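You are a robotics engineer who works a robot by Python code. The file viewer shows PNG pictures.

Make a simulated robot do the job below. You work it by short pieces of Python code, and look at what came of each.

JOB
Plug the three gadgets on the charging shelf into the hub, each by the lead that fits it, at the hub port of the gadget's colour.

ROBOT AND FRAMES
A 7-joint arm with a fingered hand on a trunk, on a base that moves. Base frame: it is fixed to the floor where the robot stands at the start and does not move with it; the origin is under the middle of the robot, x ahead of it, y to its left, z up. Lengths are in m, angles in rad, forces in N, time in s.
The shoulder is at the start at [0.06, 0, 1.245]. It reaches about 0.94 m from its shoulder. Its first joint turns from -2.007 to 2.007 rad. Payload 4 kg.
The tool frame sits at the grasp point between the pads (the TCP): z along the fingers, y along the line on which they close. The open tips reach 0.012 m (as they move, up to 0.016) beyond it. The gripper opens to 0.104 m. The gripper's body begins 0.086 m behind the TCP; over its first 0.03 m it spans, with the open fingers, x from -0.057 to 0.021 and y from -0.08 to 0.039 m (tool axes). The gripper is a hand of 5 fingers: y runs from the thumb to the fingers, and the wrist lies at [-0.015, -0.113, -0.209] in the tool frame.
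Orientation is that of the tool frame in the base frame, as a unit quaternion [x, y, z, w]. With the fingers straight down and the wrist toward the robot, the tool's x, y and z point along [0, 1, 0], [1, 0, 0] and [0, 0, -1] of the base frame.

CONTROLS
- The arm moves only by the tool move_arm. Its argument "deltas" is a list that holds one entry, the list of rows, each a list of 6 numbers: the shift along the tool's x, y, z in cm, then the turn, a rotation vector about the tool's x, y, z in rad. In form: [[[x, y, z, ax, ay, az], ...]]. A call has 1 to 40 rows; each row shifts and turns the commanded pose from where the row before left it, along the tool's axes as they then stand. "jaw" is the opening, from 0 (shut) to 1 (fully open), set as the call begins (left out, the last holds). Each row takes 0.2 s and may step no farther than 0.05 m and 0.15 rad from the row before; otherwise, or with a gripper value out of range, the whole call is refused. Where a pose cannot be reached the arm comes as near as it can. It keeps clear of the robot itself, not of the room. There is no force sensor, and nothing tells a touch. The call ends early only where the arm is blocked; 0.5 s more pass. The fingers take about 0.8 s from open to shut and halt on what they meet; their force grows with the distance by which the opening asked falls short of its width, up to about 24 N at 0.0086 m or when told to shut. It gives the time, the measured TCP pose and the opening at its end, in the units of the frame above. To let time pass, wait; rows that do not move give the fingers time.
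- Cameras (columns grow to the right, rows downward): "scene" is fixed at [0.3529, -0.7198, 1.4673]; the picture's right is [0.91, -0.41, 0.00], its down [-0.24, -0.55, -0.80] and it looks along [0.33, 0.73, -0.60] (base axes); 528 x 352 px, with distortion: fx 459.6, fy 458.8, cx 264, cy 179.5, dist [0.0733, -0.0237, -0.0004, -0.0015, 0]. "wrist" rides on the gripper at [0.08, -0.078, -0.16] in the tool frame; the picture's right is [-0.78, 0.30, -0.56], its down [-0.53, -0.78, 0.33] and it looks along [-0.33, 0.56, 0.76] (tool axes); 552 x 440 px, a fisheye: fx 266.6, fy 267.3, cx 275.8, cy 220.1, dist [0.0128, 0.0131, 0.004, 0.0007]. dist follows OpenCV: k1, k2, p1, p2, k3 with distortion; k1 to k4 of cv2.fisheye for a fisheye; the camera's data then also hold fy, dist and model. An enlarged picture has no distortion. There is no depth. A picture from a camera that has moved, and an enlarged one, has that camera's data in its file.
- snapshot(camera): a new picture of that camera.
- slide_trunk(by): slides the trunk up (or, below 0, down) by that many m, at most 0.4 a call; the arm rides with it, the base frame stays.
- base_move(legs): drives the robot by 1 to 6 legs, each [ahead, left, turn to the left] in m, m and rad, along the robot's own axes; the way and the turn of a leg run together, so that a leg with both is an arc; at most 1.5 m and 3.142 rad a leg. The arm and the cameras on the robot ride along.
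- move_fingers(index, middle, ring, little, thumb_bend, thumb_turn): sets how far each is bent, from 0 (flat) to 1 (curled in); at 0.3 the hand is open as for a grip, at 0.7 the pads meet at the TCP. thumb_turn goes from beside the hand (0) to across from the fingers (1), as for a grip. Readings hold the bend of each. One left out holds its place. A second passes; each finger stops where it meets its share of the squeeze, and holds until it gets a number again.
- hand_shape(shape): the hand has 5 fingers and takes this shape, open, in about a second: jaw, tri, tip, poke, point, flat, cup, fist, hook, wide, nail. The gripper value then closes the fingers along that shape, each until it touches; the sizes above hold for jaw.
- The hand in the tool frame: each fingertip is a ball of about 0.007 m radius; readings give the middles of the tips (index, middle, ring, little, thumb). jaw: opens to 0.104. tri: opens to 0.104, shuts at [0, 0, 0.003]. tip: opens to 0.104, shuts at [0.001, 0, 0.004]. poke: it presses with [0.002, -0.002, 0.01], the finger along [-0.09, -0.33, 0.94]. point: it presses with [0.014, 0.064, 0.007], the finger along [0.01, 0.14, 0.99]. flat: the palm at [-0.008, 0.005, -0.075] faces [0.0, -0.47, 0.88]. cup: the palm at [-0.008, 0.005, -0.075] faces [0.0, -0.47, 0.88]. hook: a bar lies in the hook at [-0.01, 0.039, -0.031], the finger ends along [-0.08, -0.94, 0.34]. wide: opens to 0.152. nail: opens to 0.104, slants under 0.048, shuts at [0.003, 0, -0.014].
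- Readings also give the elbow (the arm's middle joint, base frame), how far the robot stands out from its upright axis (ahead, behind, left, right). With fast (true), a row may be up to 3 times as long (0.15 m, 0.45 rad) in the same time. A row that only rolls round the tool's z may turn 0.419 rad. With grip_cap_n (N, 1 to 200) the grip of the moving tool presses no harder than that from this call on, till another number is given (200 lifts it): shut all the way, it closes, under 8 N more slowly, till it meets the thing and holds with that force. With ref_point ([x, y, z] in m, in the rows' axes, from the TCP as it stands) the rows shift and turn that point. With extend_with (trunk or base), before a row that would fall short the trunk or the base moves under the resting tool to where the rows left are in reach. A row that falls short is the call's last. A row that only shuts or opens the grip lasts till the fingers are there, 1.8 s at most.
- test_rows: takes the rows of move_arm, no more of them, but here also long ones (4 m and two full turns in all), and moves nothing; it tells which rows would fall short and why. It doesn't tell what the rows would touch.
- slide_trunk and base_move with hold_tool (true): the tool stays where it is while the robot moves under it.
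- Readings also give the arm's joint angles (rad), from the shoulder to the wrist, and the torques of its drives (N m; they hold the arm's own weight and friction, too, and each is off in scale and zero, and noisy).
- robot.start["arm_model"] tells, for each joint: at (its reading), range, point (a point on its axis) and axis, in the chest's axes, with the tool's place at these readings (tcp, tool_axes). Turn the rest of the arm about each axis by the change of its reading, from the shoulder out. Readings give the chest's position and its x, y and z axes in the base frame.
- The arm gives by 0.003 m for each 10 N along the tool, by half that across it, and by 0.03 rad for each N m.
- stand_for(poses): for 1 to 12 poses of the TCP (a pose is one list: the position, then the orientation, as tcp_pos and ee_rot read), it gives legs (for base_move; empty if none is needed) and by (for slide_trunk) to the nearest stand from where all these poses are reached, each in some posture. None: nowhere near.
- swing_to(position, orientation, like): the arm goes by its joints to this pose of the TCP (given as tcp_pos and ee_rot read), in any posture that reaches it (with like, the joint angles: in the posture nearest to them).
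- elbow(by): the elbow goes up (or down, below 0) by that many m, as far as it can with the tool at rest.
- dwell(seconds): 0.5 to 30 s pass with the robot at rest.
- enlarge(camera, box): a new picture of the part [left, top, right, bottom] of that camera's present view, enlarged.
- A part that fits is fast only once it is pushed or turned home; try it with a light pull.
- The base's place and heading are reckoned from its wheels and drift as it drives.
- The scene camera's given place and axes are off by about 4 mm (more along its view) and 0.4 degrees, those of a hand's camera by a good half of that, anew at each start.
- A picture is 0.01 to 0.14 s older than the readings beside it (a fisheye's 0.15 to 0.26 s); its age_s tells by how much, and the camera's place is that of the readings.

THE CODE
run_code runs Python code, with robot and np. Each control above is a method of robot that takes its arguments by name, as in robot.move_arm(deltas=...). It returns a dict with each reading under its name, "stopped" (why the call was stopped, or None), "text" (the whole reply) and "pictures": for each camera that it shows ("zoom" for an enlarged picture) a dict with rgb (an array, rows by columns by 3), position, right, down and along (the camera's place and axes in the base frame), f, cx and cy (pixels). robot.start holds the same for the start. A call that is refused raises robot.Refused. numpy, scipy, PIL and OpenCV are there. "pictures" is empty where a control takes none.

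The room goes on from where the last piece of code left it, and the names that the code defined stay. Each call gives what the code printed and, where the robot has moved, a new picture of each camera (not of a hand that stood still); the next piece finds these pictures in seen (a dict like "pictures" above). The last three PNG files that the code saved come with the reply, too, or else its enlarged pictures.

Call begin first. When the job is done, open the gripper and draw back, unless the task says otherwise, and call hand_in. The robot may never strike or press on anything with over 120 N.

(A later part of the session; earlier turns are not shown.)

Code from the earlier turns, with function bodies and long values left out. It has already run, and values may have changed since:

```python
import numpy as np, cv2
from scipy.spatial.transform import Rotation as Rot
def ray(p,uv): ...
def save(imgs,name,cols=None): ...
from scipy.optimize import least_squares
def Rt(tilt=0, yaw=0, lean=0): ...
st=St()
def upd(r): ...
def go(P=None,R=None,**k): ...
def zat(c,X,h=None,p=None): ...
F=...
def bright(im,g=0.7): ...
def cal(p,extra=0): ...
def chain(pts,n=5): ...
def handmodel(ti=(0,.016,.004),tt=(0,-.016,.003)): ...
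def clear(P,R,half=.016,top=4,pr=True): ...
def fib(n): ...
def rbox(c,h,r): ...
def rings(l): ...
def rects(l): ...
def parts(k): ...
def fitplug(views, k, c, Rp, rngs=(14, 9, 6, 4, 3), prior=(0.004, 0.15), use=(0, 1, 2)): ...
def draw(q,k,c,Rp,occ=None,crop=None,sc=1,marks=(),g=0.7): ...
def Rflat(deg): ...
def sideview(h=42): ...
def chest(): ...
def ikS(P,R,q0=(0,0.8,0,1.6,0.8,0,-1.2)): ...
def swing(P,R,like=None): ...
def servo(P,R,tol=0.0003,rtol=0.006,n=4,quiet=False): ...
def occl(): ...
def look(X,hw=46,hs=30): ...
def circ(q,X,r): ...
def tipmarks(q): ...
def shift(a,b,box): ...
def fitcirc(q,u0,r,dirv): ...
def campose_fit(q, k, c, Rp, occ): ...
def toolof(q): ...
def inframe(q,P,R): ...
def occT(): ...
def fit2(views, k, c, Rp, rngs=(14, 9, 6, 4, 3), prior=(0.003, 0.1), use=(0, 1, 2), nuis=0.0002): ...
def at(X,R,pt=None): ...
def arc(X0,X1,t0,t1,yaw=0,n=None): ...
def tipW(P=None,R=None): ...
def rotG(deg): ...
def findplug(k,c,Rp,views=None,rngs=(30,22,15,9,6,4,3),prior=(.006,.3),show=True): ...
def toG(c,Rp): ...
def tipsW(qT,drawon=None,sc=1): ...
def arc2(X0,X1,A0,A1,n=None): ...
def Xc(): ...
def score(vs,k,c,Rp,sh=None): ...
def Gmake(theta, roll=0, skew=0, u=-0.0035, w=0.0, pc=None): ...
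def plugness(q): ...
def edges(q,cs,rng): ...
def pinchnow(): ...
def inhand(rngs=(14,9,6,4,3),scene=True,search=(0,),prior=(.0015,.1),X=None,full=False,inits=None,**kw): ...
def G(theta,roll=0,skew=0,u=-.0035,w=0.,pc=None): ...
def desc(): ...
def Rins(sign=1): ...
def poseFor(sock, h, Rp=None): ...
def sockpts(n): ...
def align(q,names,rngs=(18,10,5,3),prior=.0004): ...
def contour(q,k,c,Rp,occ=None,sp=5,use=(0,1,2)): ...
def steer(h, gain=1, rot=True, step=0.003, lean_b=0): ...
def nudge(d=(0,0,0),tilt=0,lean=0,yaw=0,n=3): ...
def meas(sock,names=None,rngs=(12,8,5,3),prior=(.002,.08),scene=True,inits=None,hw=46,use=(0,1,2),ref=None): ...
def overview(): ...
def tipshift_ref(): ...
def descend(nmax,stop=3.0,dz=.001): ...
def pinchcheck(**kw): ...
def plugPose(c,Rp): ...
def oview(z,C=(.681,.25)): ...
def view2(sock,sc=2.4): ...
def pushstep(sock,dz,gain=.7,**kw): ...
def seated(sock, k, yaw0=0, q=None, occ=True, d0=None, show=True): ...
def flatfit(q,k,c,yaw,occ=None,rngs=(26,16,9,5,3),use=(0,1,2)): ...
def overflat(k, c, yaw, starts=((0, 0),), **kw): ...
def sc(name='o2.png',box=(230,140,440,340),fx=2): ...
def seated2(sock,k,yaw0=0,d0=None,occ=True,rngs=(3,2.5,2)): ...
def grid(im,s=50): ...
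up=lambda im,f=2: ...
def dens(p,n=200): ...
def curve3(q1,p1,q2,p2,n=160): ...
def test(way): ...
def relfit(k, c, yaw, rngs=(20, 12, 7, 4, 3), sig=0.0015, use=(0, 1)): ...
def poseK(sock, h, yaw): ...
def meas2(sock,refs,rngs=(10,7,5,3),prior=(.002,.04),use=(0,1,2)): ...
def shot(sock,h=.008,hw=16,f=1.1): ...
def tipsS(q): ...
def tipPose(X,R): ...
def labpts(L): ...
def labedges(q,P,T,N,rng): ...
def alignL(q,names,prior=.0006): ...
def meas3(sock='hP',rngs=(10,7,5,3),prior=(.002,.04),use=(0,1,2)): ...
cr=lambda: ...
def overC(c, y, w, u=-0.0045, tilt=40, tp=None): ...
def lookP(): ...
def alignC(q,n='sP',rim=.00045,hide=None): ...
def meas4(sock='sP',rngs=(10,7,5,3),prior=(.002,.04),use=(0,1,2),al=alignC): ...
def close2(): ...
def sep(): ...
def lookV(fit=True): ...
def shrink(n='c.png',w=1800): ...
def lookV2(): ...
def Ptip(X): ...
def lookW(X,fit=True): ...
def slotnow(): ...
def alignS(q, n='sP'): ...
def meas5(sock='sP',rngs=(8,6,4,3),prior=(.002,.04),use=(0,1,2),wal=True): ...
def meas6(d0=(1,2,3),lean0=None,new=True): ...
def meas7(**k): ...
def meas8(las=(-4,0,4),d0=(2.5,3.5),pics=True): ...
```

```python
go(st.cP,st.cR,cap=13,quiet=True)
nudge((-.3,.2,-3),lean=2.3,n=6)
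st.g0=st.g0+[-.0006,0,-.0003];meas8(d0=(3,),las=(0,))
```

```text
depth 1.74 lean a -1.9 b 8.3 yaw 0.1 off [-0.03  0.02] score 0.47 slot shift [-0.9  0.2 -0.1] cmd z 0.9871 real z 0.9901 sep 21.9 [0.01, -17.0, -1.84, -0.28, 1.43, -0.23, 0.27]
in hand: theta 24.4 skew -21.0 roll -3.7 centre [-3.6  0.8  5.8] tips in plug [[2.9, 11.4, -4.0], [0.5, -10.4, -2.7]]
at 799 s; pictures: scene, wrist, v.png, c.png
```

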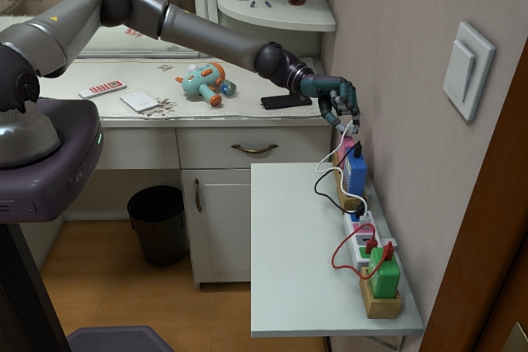

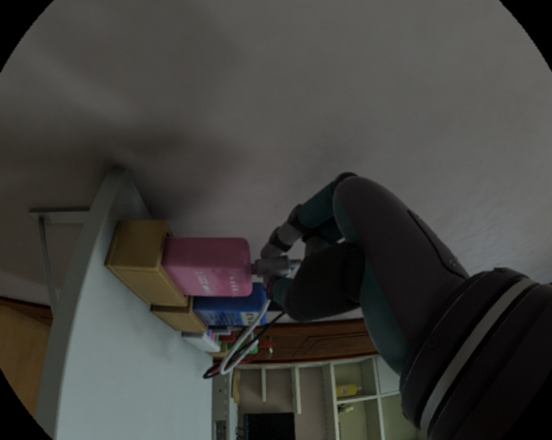

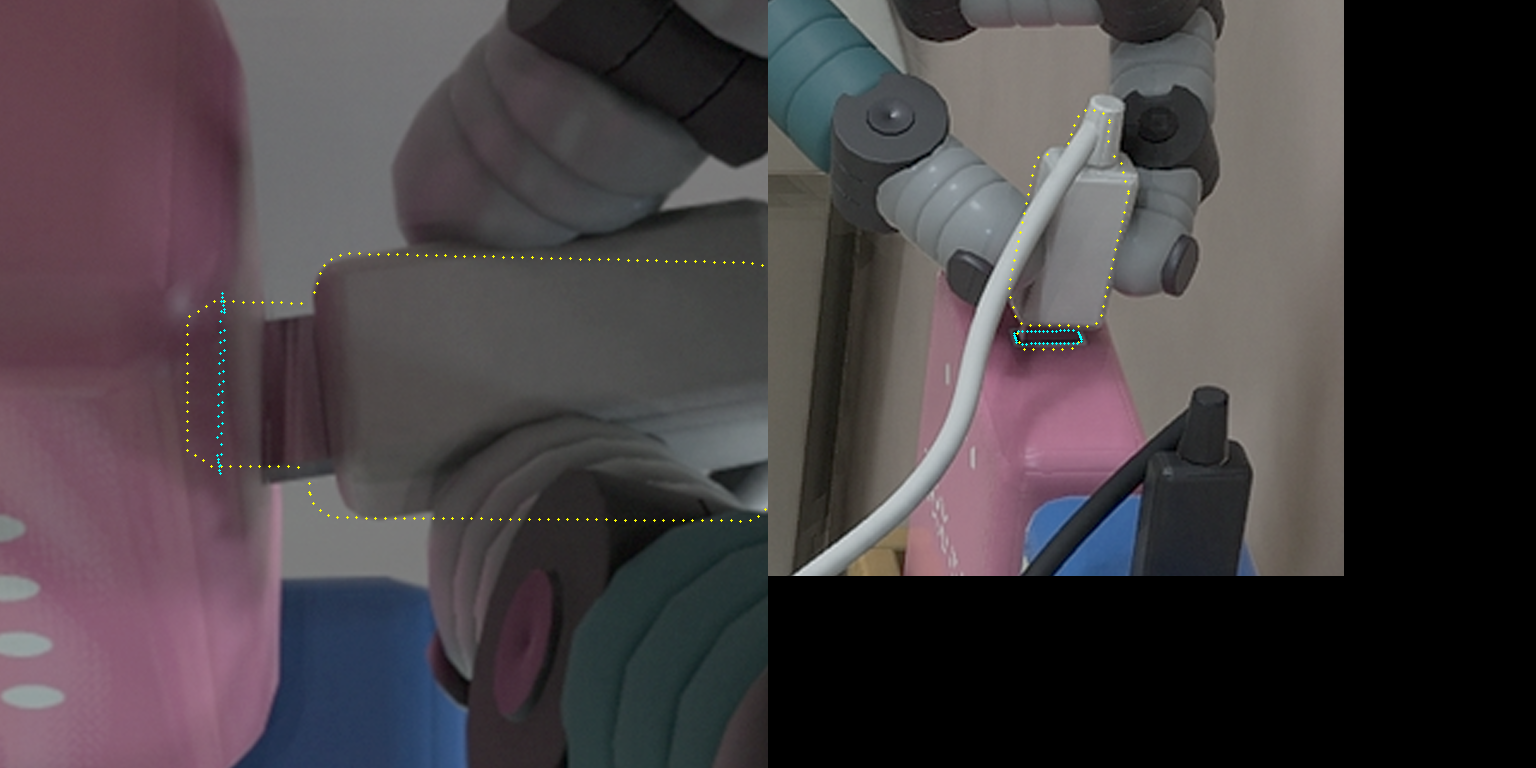

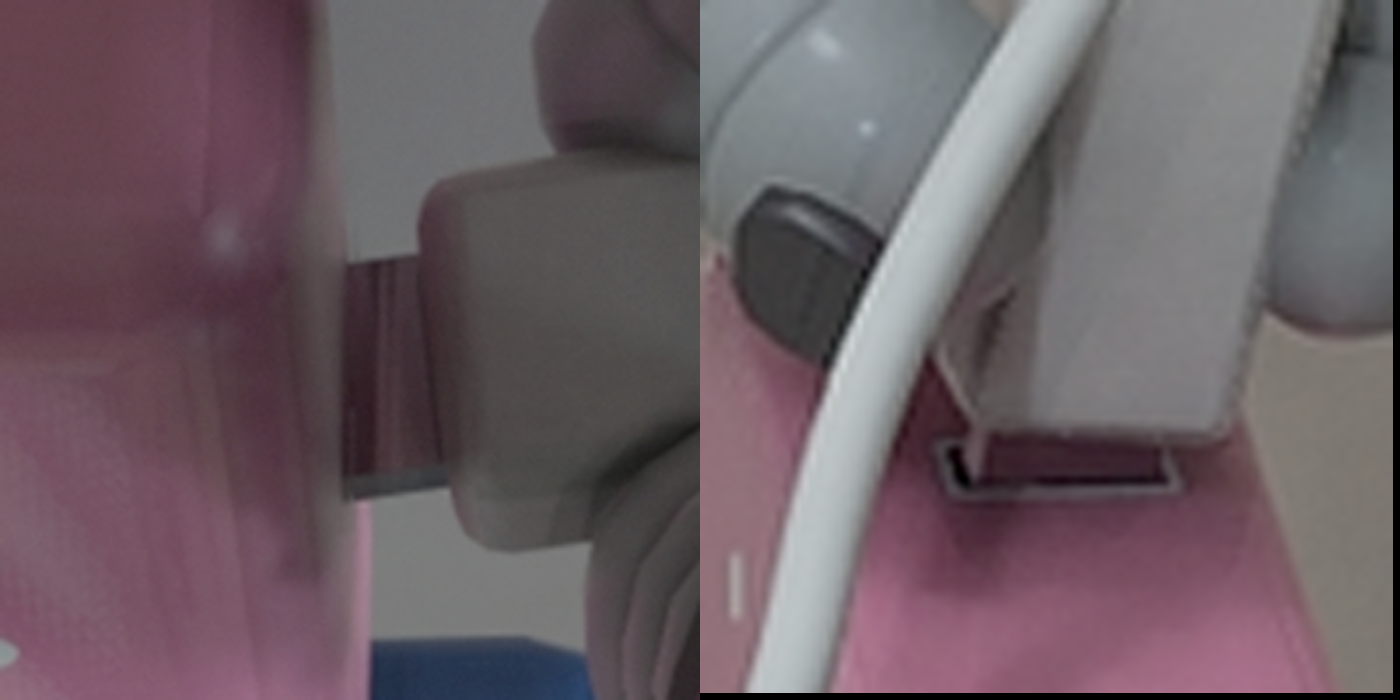

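```python
go(st.cP,st.cR,cap=9,quiet=True)
nudge((.5,-.8,8.5),lean=-5,n=8)
st.g0=np.array([-.002,-.0005,.0045]);meas8(d0=(3,),las=(-4,0,3))
```

```text
depth 3.55 lean a 1.6 b 0.6 yaw 0.4 off [-0.03  0.  ] score 0.69 slot shift [-0.5 -0.  -0.2] cmd z 0.9956 real z 0.9940 sep 22.2 [0.48, -20.51, -6.1, -0.96, -0.89, 0.36, 0.1]
in hand: theta 32.8 skew -12.8 roll -0.6 centre [-2.  -0.8  3.6] tips in plug [[1.6, 11.5, -1.6], [1.7, -10.5, 0.8]]
at 803 s; pictures: scene, wrist, v.png, c.png
```

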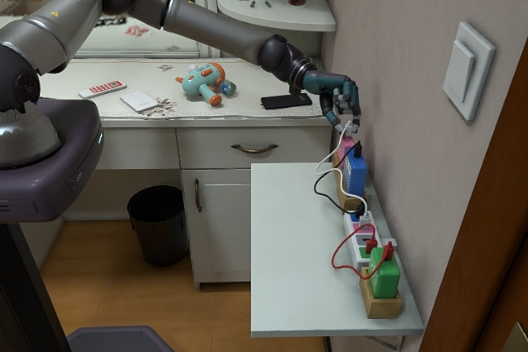

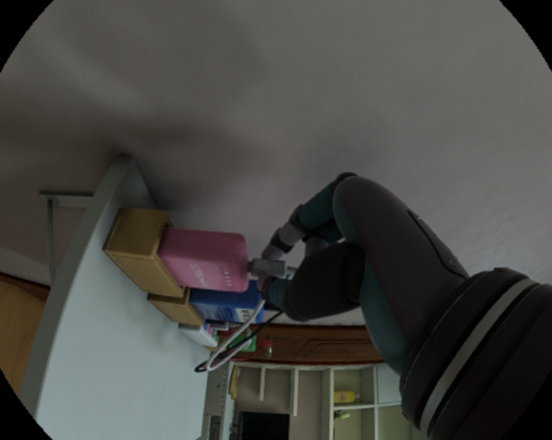

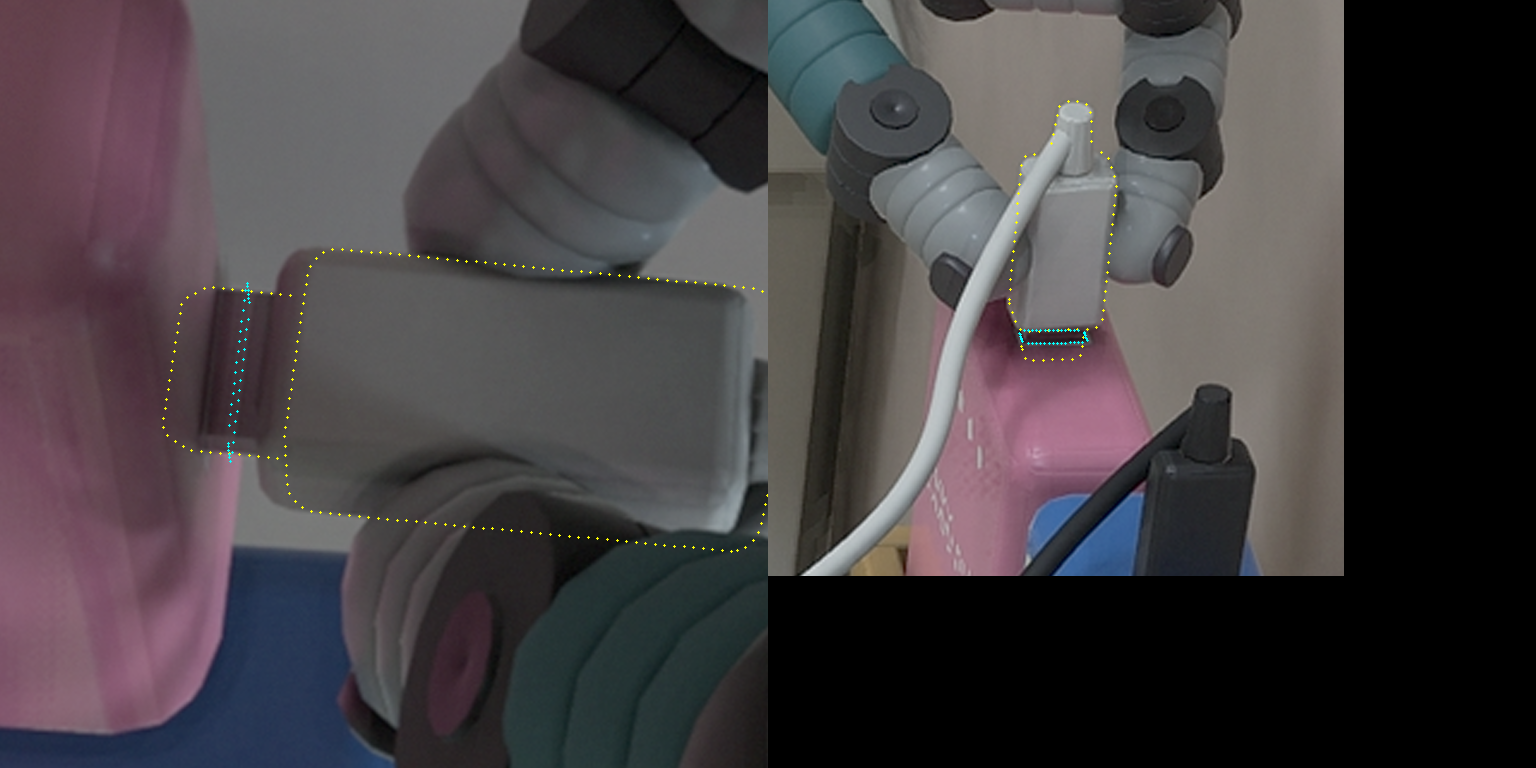

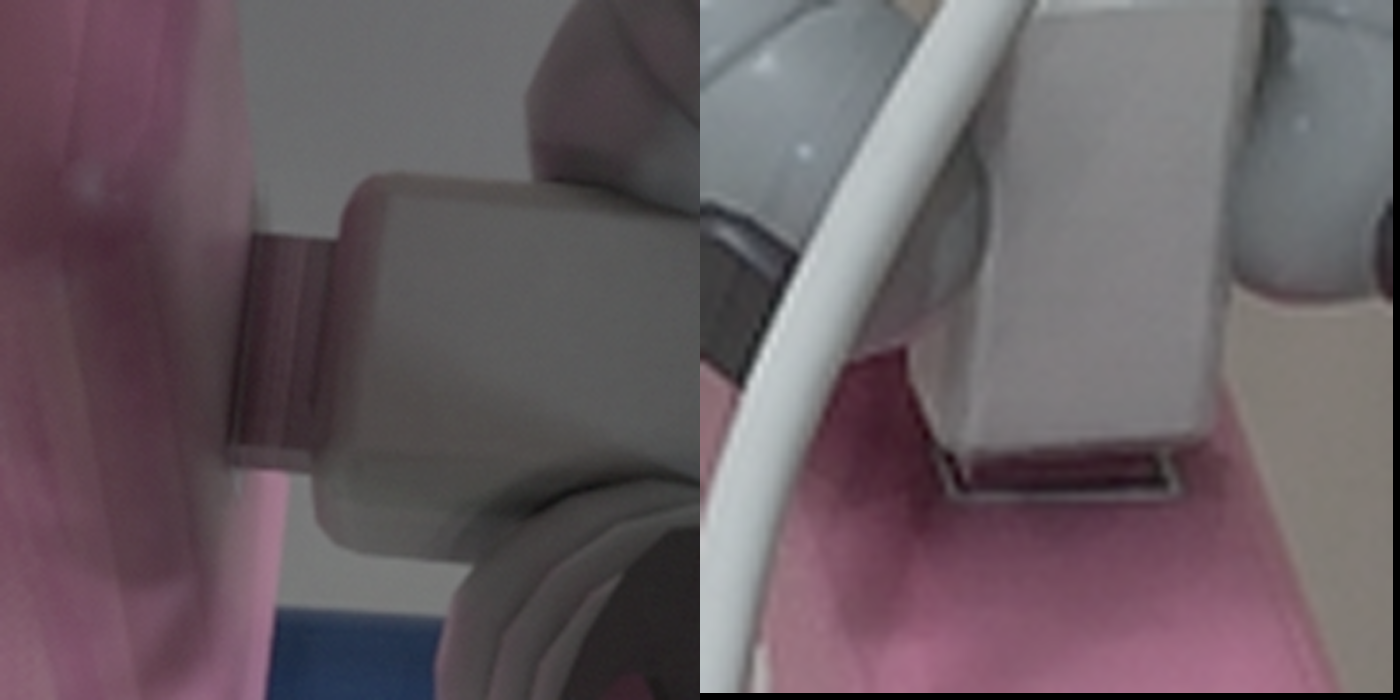

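```python
go(st.cP,st.cR,jaw=.22,pad=4,quiet=True)
go(st.cP+[0,.022,.008],st.cR,step=.008,quiet=True)
go(st.cP+[-.01,.01,.05],st.cR,step=.02,quiet=True)
fd=np.array([-.09,-.33,.94]);fd/=np.linalg.norm(fd)
R0=Rt(-15);v=R0@fd;ax=np.cross(v,[0,0,-1.]);Rk=Rot.from_rotvec(ax/np.linalg.norm(ax)*np.arcsin(np.linalg.norm(ax))).as_matrix()@R0
print(Rk.round(2),(Rk@fd).round(2))
PT=np.array([.002,-.002,.01]);top=F['sP']+[-.001,0,.0413-.0035]
Pfree=np.array([.74,.275,1.10]);Pk=top+[0,0,.015]-Rk@PT
test([(Pfree,Rk),(Pk,Rk),(Pk-[0,0,.03],Rk)])
```

```text
[[ 0.03  0.94  0.33]
 [ 1.   -0.06  0.08]
 [ 0.09  0.33 -0.94]] [-0. -0. -1.]
every row is in reach
fingertips at the last pose, as now bent (base frame): [[0.847, -0.069, 1.011], [0.807, -0.064, 1.051], [0.795, -0.076, 1.057], [0.787, -0.085, 1.061], [0.814, -0.052, 0.999]]
at 807 s; pictures: scene, wrist
```

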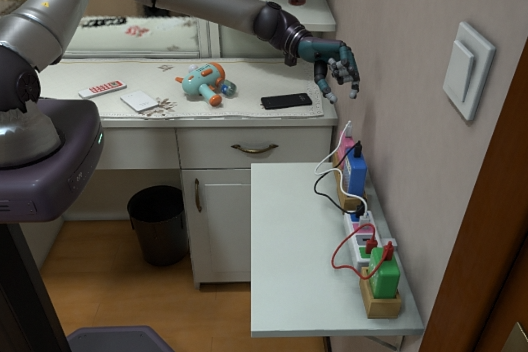

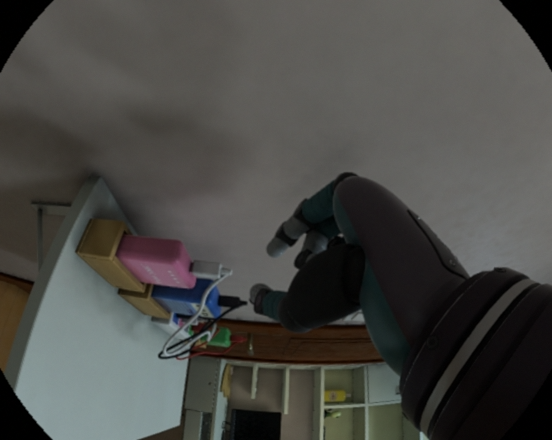

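```python
go(Pfree,Rk,step=.02,rstep=.08,cap=200)
upd(robot.hand_shape(shape='poke'));print(st.r['fingertips'],st.r['bend'],st.r['opening'])
Pk=top+[0,0,.03]-Rk@PT
go(Pk+[0,0,.02],Rk,step=.02,quiet=True);go(Pk,Rk,step=.01,pad=1)
upd(robot.dwell(seconds=.5))
qs=cal(zat('scene',top+[0,0,.002],34));qw=cal(zat('wrist',top+[0,0,.0],60));print(st.r['fingertips'],st.r['joint torques'])
save([up(bright(qw['rgb']),1.5),up(bright(qs['rgb'])[:,130:400],2.35)],'c.png')
```

```text
P [0.739  0.275  1.0986] err mm [-1.   0.  -1.4] rot deg [-0.42 -0.22 -0.16] open 0.0248 q [-1.197, 0.518, -0.967, 2.005, -0.164, -0.115, 0.757]
[[0.0017, 0.0059, 0.005], [-0.0088, -0.0026, -0.0455], [-0.0245, -0.0059, -0.051], [-0.0389, -0.0084, -0.0554], [0.0118, 0.001, -0.0382]] [0.67, 0.92, 0.92, 0.91, 1.0, 0.91] 0.0
P [0.7881 0.268  1.0525] err mm [-1.1  0.2 -2.1] rot deg [-0.6  -0.09 -0.19] open 0.0 q [-0.934, 0.667, -0.761, 1.883, -0.182, -0.202, 0.785]
[[0.0019, 0.0017, 0.003], [-0.0087, -0.0038, -0.0465], [-0.0246, -0.0073, -0.055], [-0.0369, -0.0078, -0.0619], [0.0058, -0.0027, -0.0411]] [0.4, -15.79, -3.04, -4.93, 0.23, -0.75, 0.0]
at 814 s; pictures: scene, wrist, c.png
```

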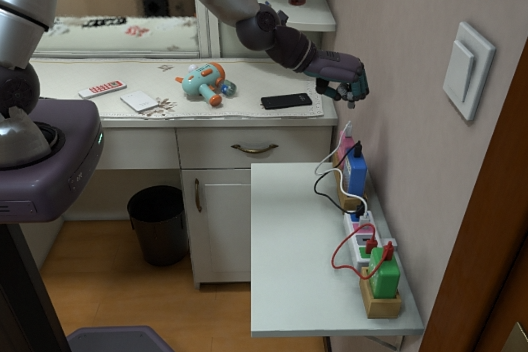

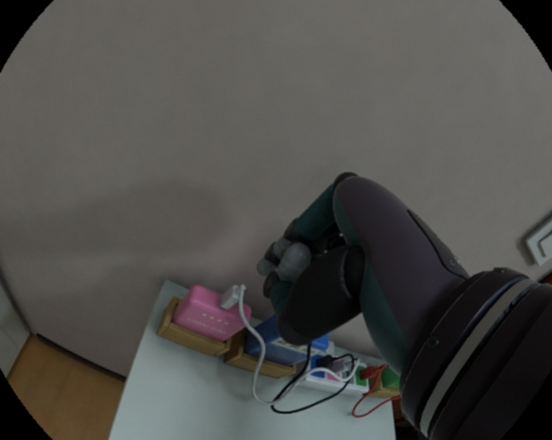

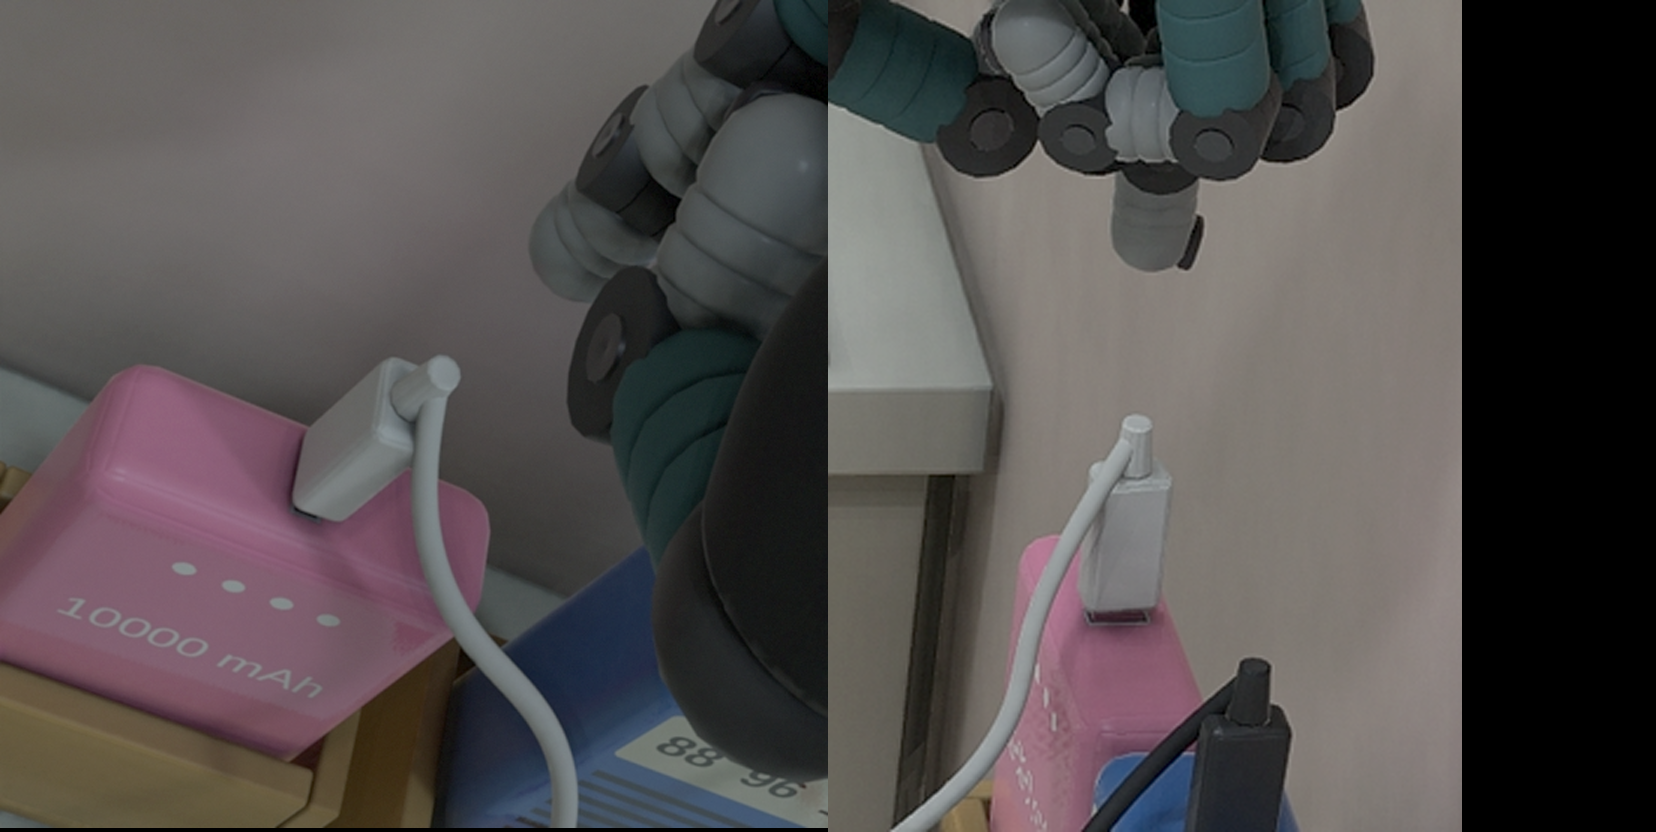

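```python
def tri2(q1,u1,q2,u2):
    o1,d1=ray(q1,np.array(u1,float));o2,d2=ray(q2,np.array(u2,float));A=np.c_[d1,-d2];t=np.linalg.lstsq(A,o2-o1,rcond=None)[0]
    return (o1+d1*t[0]+o2+d2*t[1])/2,round(1000*np.linalg.norm(A@t-(o2-o1)),2)
def ballfit(q,u,dv,r=.0065,X=None,lim=.1):
    rp=r*q['f']/((X-q['position'])@q['along']);t=np.linspace(0,2*np.pi,72,endpoint=False);nn=np.stack([np.cos(t),np.sin(t)],1);nn=nn[nn@np.array(dv)>lim];u=np.array(u,float)
    for rng in(8,5,3):
        e,wt=edges(q,[(None,u+rp*n,n) for n in nn],rng)
        u=least_squares(lambda x:np.r_[(np.linalg.norm(e-x,axis=1)-rp)*wt,(x-u)*.05],u,loss='cauchy',f_scale=max(1,rng/4)).x
    return u,rp
S2=lambda x,y:((x-828+.5)/2.35-.5+130,(y+.5)/2.35-.5)
B,e=tri2(qw,(443/1.5,373/1.5),qs,S2(1137,423));print('boot',(1000*(B-F['sP'])).round(1),e)
Xg=st.P+st.R@[.002,.001,.0035]
uw,rw=ballfit(qw,(588/1.5,244/1.5),(-.9,.43),X=Xg,lim=.35);us,rs=ballfit(qs,S2(1152,232),(-.6,.8),X=Xg,lim=.2);print(uw*1.5,rw*1.5,us,rs)
T,e=tri2(qw,uw,qs,us);print('ball',(1000*(T-F['sP'])).round(1),e,'ball-boot',(1000*(T-B)).round(1))
P,R=toolof(qw);print('ball in tool',(1000*R.T@(T-P)).round(1))
```

```text
boot [-1.3 -1.  37.2] 0.07
[582.4163 246.7103] 54.10467097806524 [267.2312  97.8776] 17.343004966617162
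ball [-2.8 -0.8 72.1] 0.15 ball-boot [-1.5  0.1 34.9]
ball in tool [ 1.7 -1.6  5.2]
at 814 s; pictures: none, as the robot has not moved
```

```python
go(st.cP+[.0015,0,-.0245],st.cR,step=.006,pad=1,quiet=True)
BT=np.array([.0017,-.0016,.0052])
def lookK(Bg=None,name='c.png'):
    upd(robot.dwell(seconds=.5));X=F['sP']+[0,0,.028]
    qs=cal(zat('scene',X,30));qw=cal(zat('wrist',X,44));P,R=toolof(qw);Xg=P+R@BT;st.raw=(qw,qs)
    a=up(bright(qw['rgb']),1.5);b=up(bright(qs['rgb'])[30:320,150:380],2.85)
    print('ball by readings',(1000*(Xg-F['sP'])).round(1),'cmd-real',(1000*(st.cP-P)).round(1),st.r['joint torques'],st.r['fingertips'][0])
    save([a,b],name);return qw,qs
qw,qs=lookK()
```

```text
ball by readings [-1.9 -0.7 48. ] cmd-real [ 1.1 -0.  -0.1] [0.24, -16.54, -3.21, -4.54, 0.31, -0.75, 0.03] [0.0019, 0.0017, 0.003]
at 816 s; pictures: scene, wrist, c.png
```

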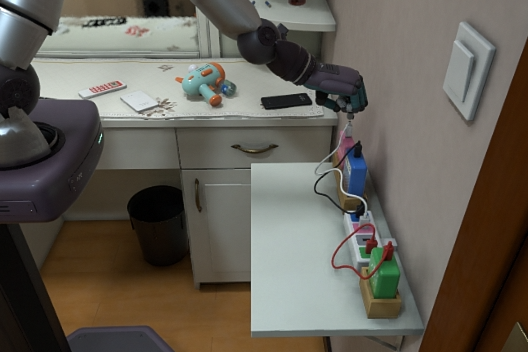

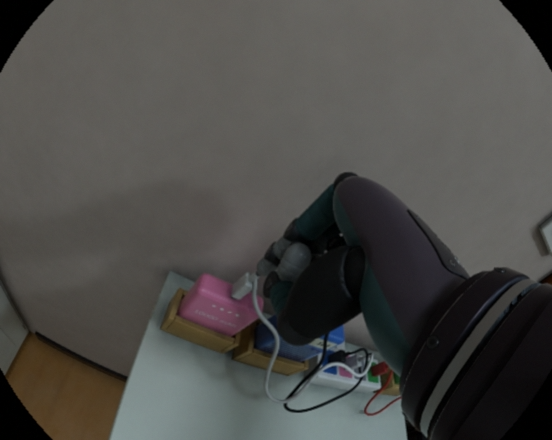

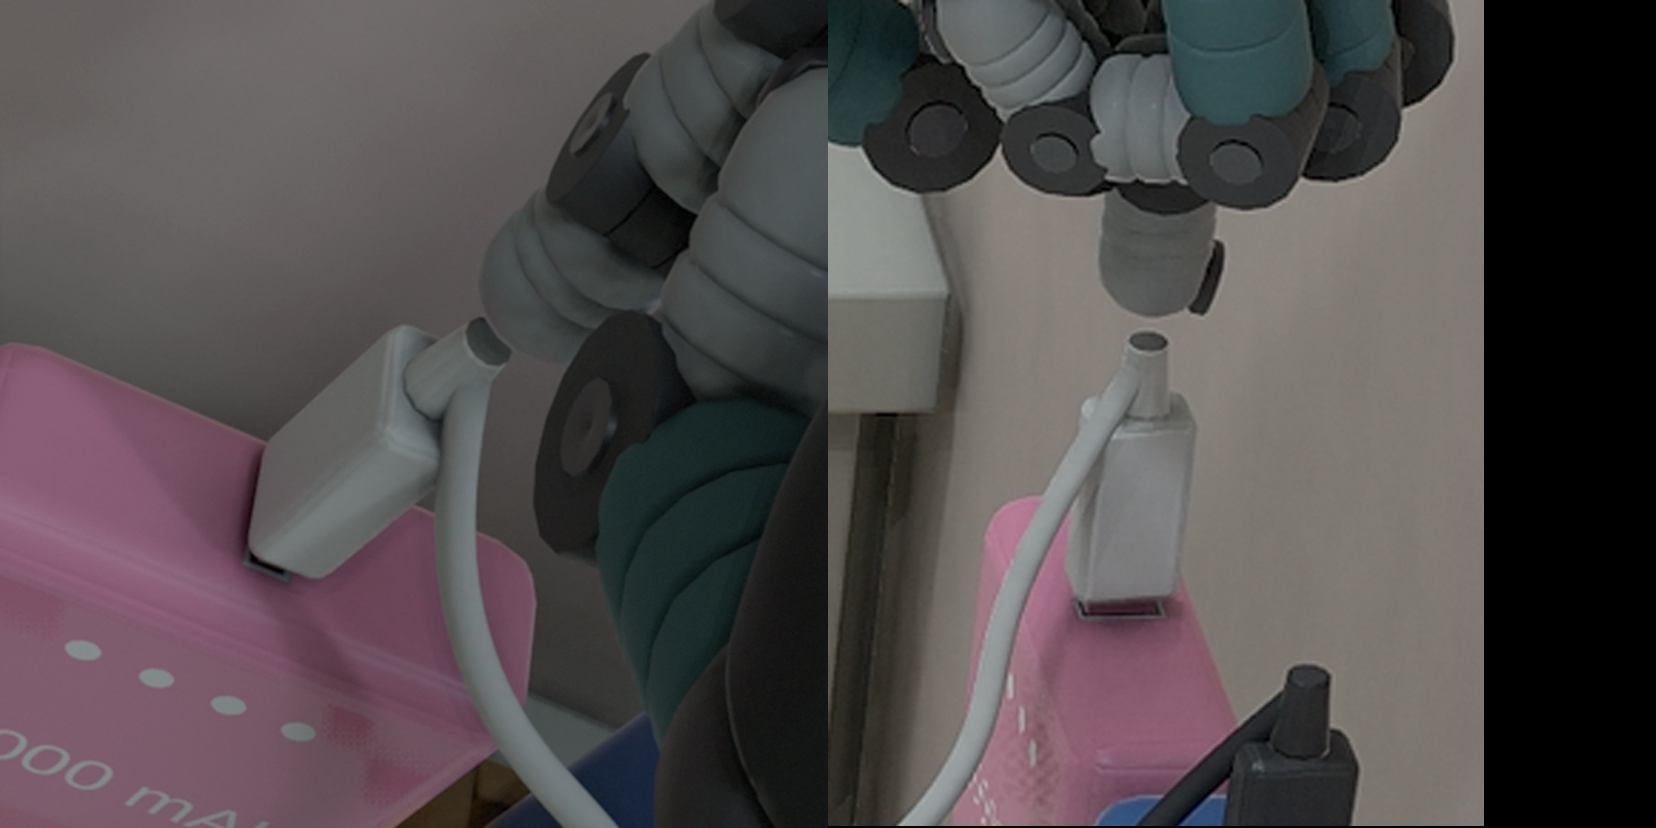

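```python
W2=lambda x,y:((x+.5)/1.5-.5,(y+.5)/1.5-.5)
S2=lambda x,y:((x-828+.5)/2.85-.5+150,(y+.5)/2.85-.5+30)
B,e=tri2(qw,W2(488,341),qs,S2(1148.5,341));print('boot',(1000*(B-F['sP'])).round(1),e)
P,R=toolof(qw);Xg=P+R@BT
uw,rw=ballfit(qw,W2(553,287),(-.9,.43),X=Xg,lim=.35);us,rs=ballfit(qs,S2(1152,264),(-.6,.8),X=Xg,lim=.2);print(uw*1.5,rw*1.5,(us-[150,30])*2.85+[828,0],rs*2.85)
T,e=tri2(qw,uw,qs,us);print('ball',(1000*(T-F['sP'])).round(1),e,'ball-boot',(1000*(T-B)).round(1))
```

```text
boot [-1.1 -0.6 37.1] 0.09
[555.3793 284.2828] 77.32296415178475 [1152.3402  260.6608] 55.058102791193846
ball [-1.7 -0.8 47.9] 0.07 ball-boot [-0.6 -0.2 10.8]
at 816 s; pictures: none, as the robot has not moved
```

```python
go(st.cP+[.0005,.0003,-.0058],st.cR,step=.0012,pad=1,quiet=True)
qw,qs=lookK()
```

```text
ball by readings [-1.6 -1.  40.6] cmd-real [1.4 0.6 1.5] [0.01, -16.17, -3.04, -3.98, 0.25, -0.56, 0.0] [0.0019, 0.0017, 0.003]
at 818 s; pictures: scene, wrist, c.png
```

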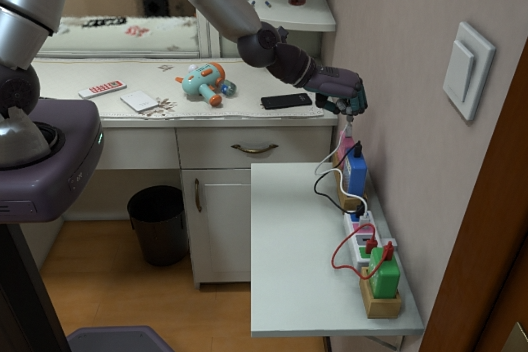

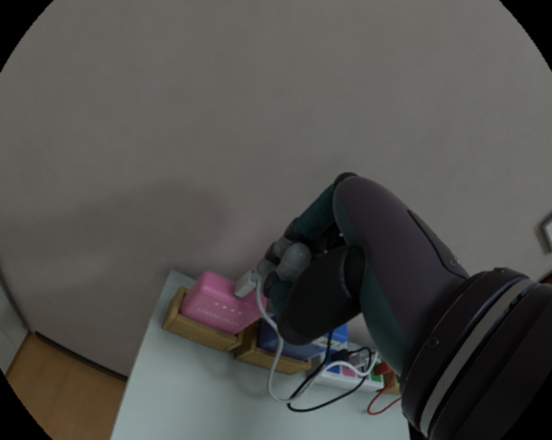

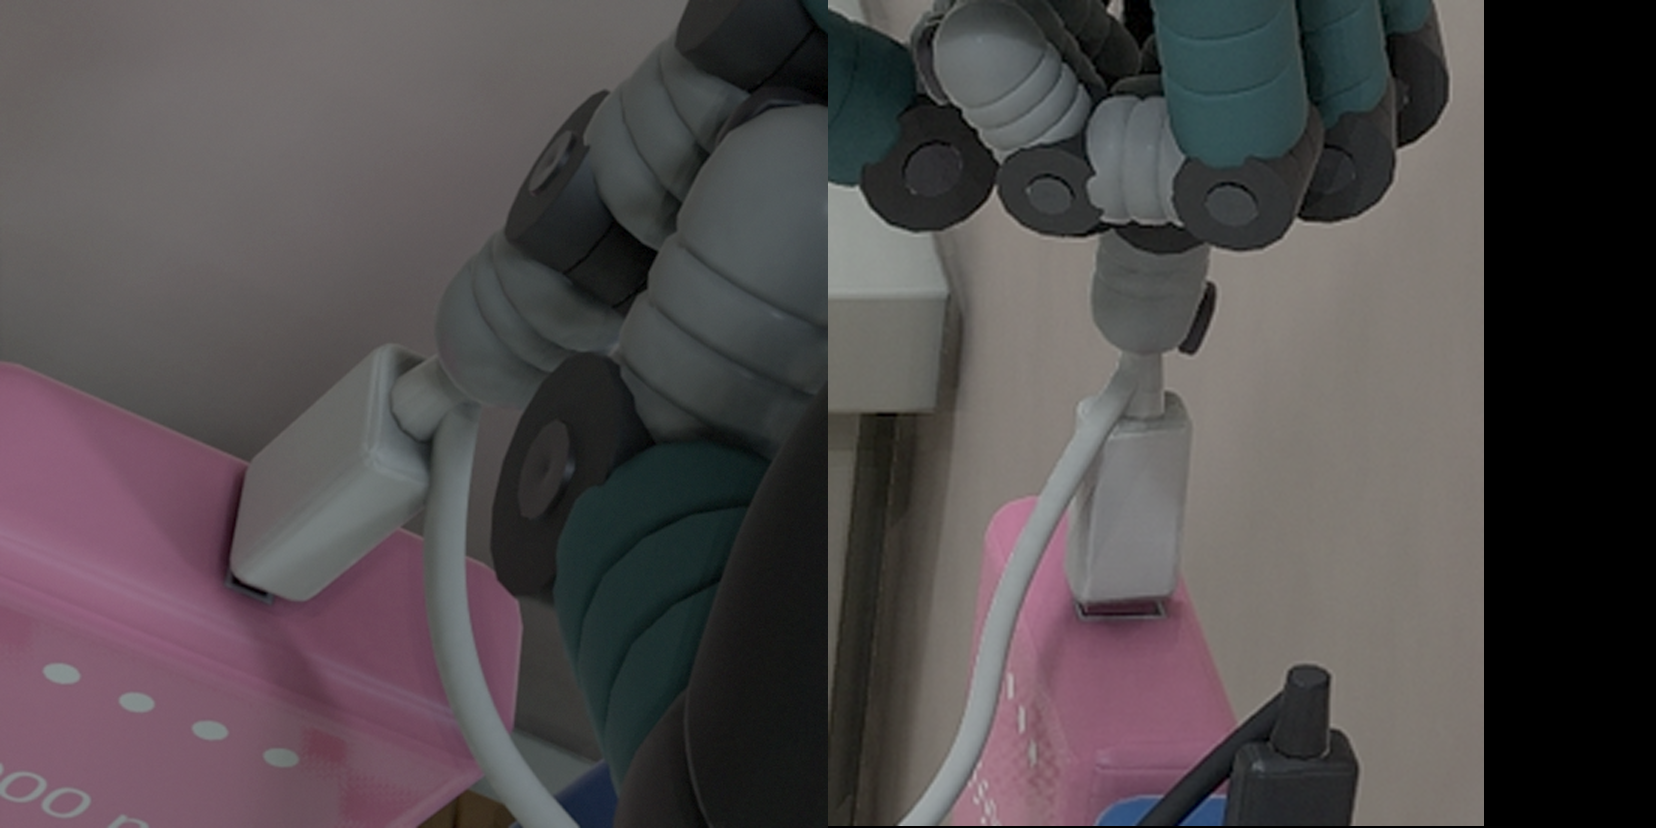

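```python
go(st.cP+[.0013,.0004,-.0025],st.cR,step=.0007,pad=1,quiet=True)
qw,qs=lookK()
```

```text
ball by readings [ 1.5 -0.8 40.3] cmd-real [-0.5  0.8 -0.7] [0.16, -14.6, -2.44, -3.17, 0.04, -0.15, -0.05] [0.0023, 0.003, 0.004]
at 821 s; pictures: scene, wrist, c.png
```

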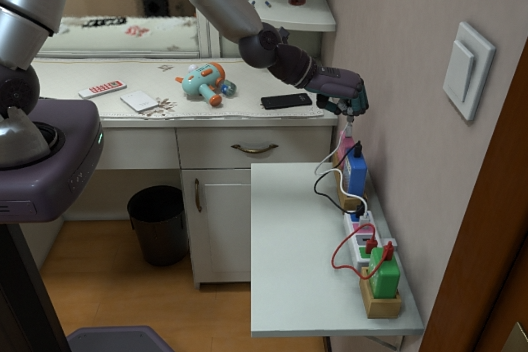

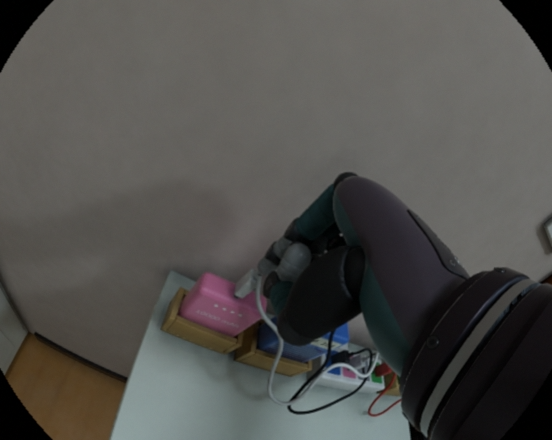

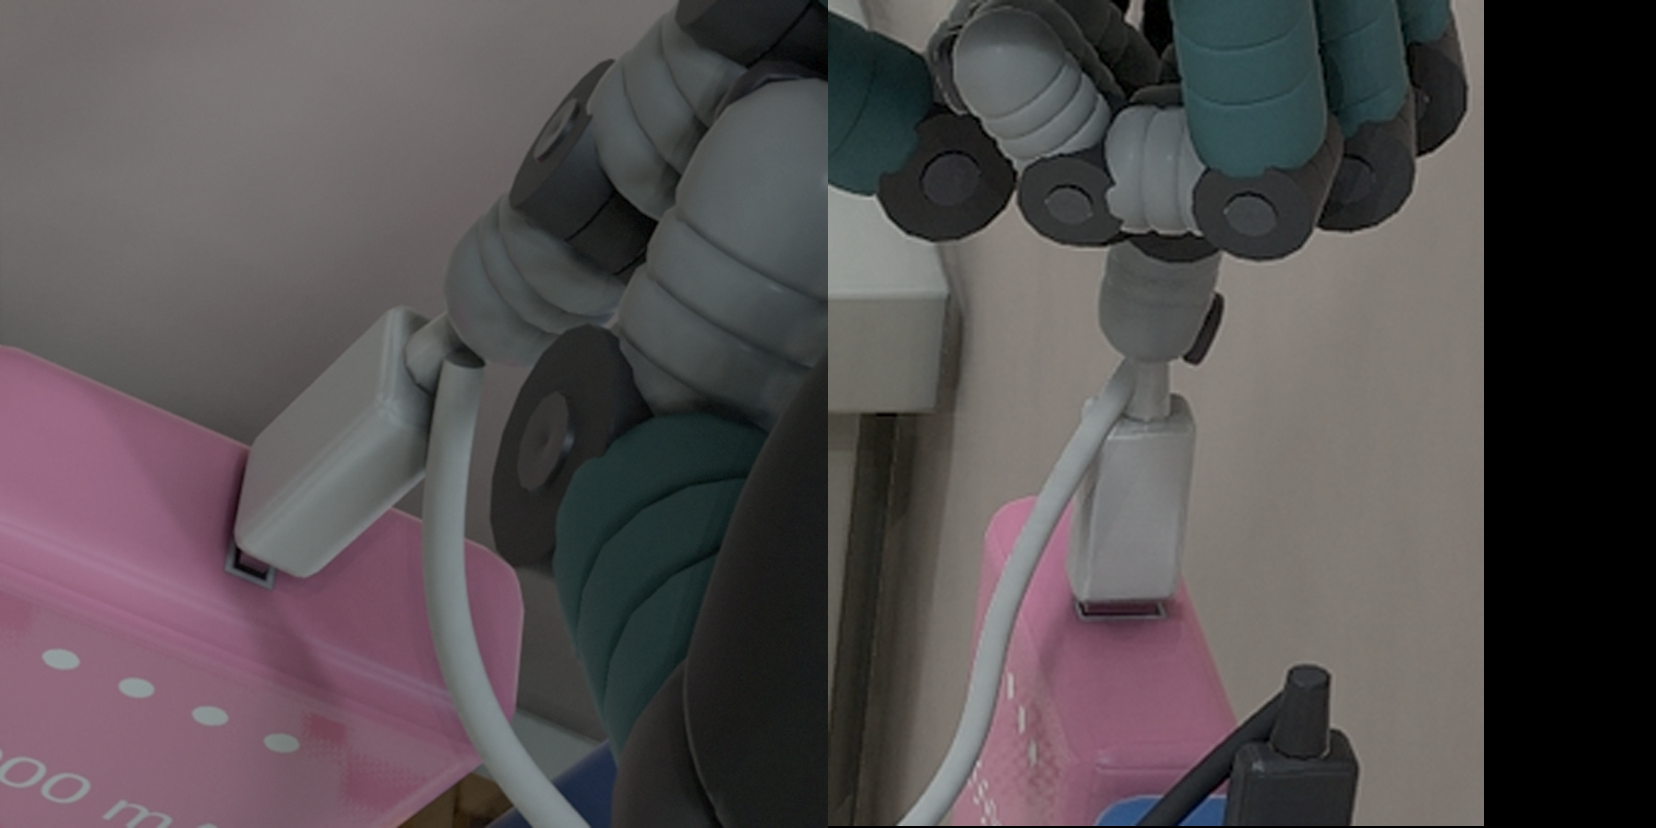

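```python
go(st.cP+[0,.0002,-.0025],st.cR,step=.0007,pad=1,quiet=True)
qw,qs=lookK()
```

```text
ball by readings [ 2.8 -0.7 38.3] cmd-real [-1.7  0.8 -1.2] [-0.07, -12.71, -1.64, -2.14, -0.15, 0.25, -0.08] [0.0015, 0.0027, 0.0028]
at 823 s; pictures: scene, wrist, c.png
```

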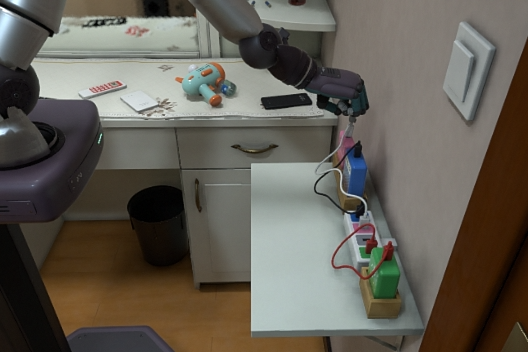

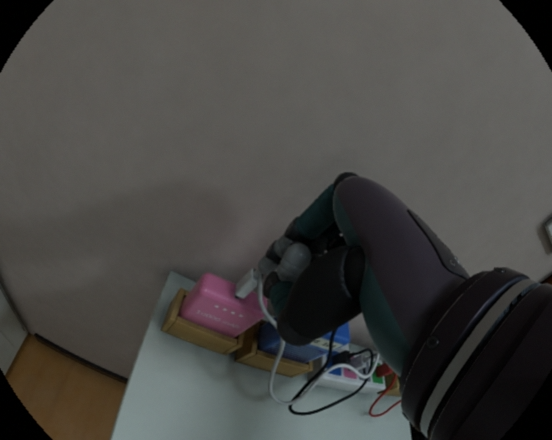

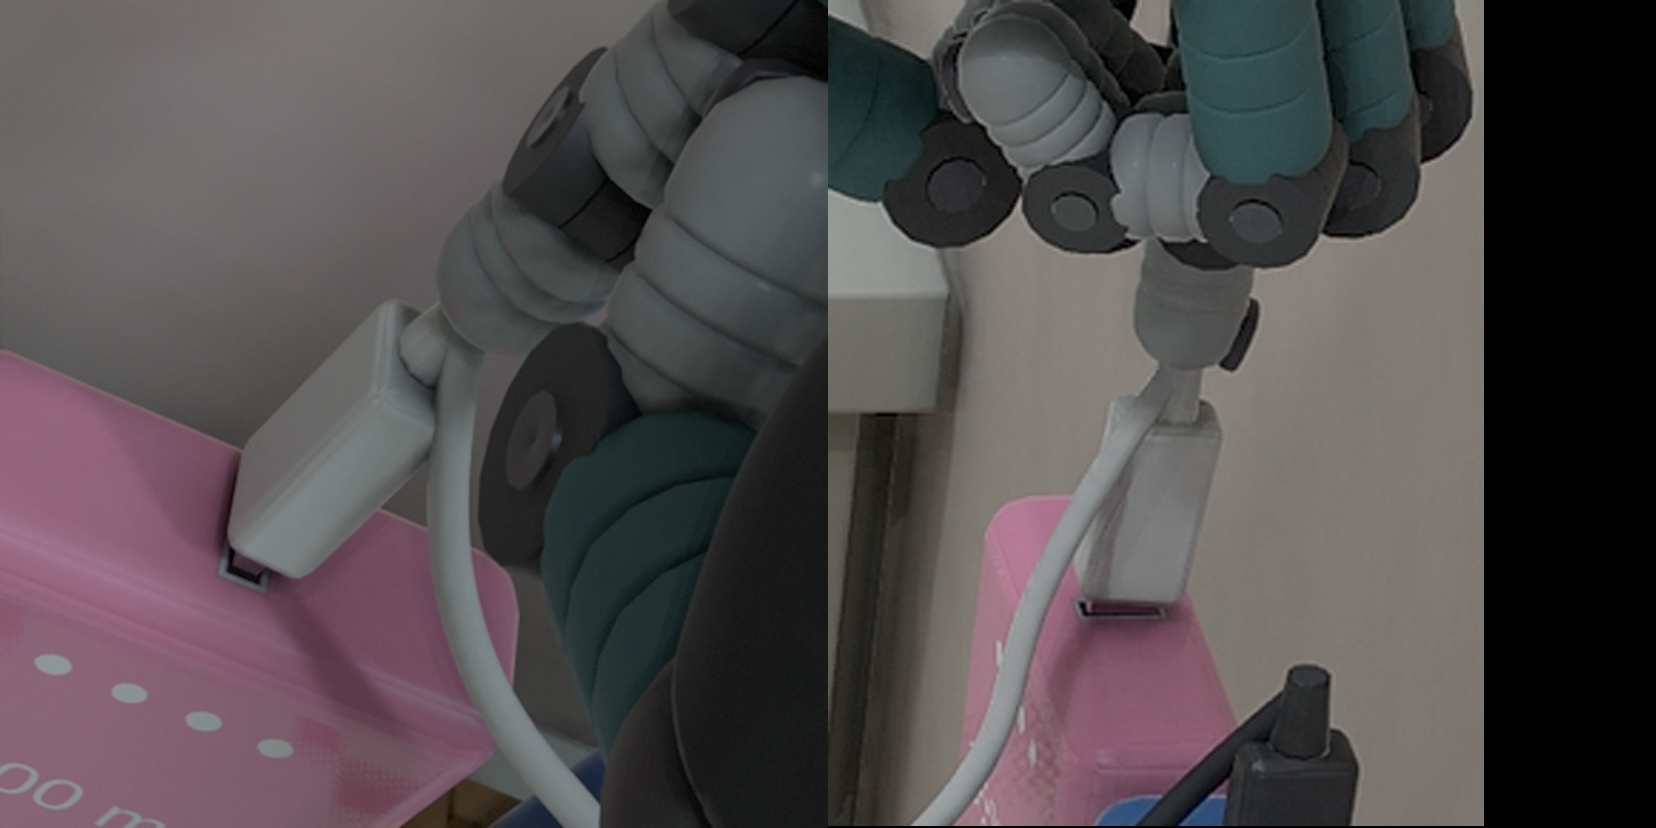

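```python
go(st.cP+[-.0025,0,-.0003],st.cR,step=.0006,pad=1,quiet=True)
qw,qs=lookK()
```

```text
ball by readings [-1.3 -0.3 39.8] cmd-real [-0.1  0.5 -3. ] [0.54, -13.36, -2.24, -2.49, 0.0, 0.0, -0.07] [0.0027, -0.0009, 0.0027]
at 826 s; pictures: scene, wrist, c.png
```

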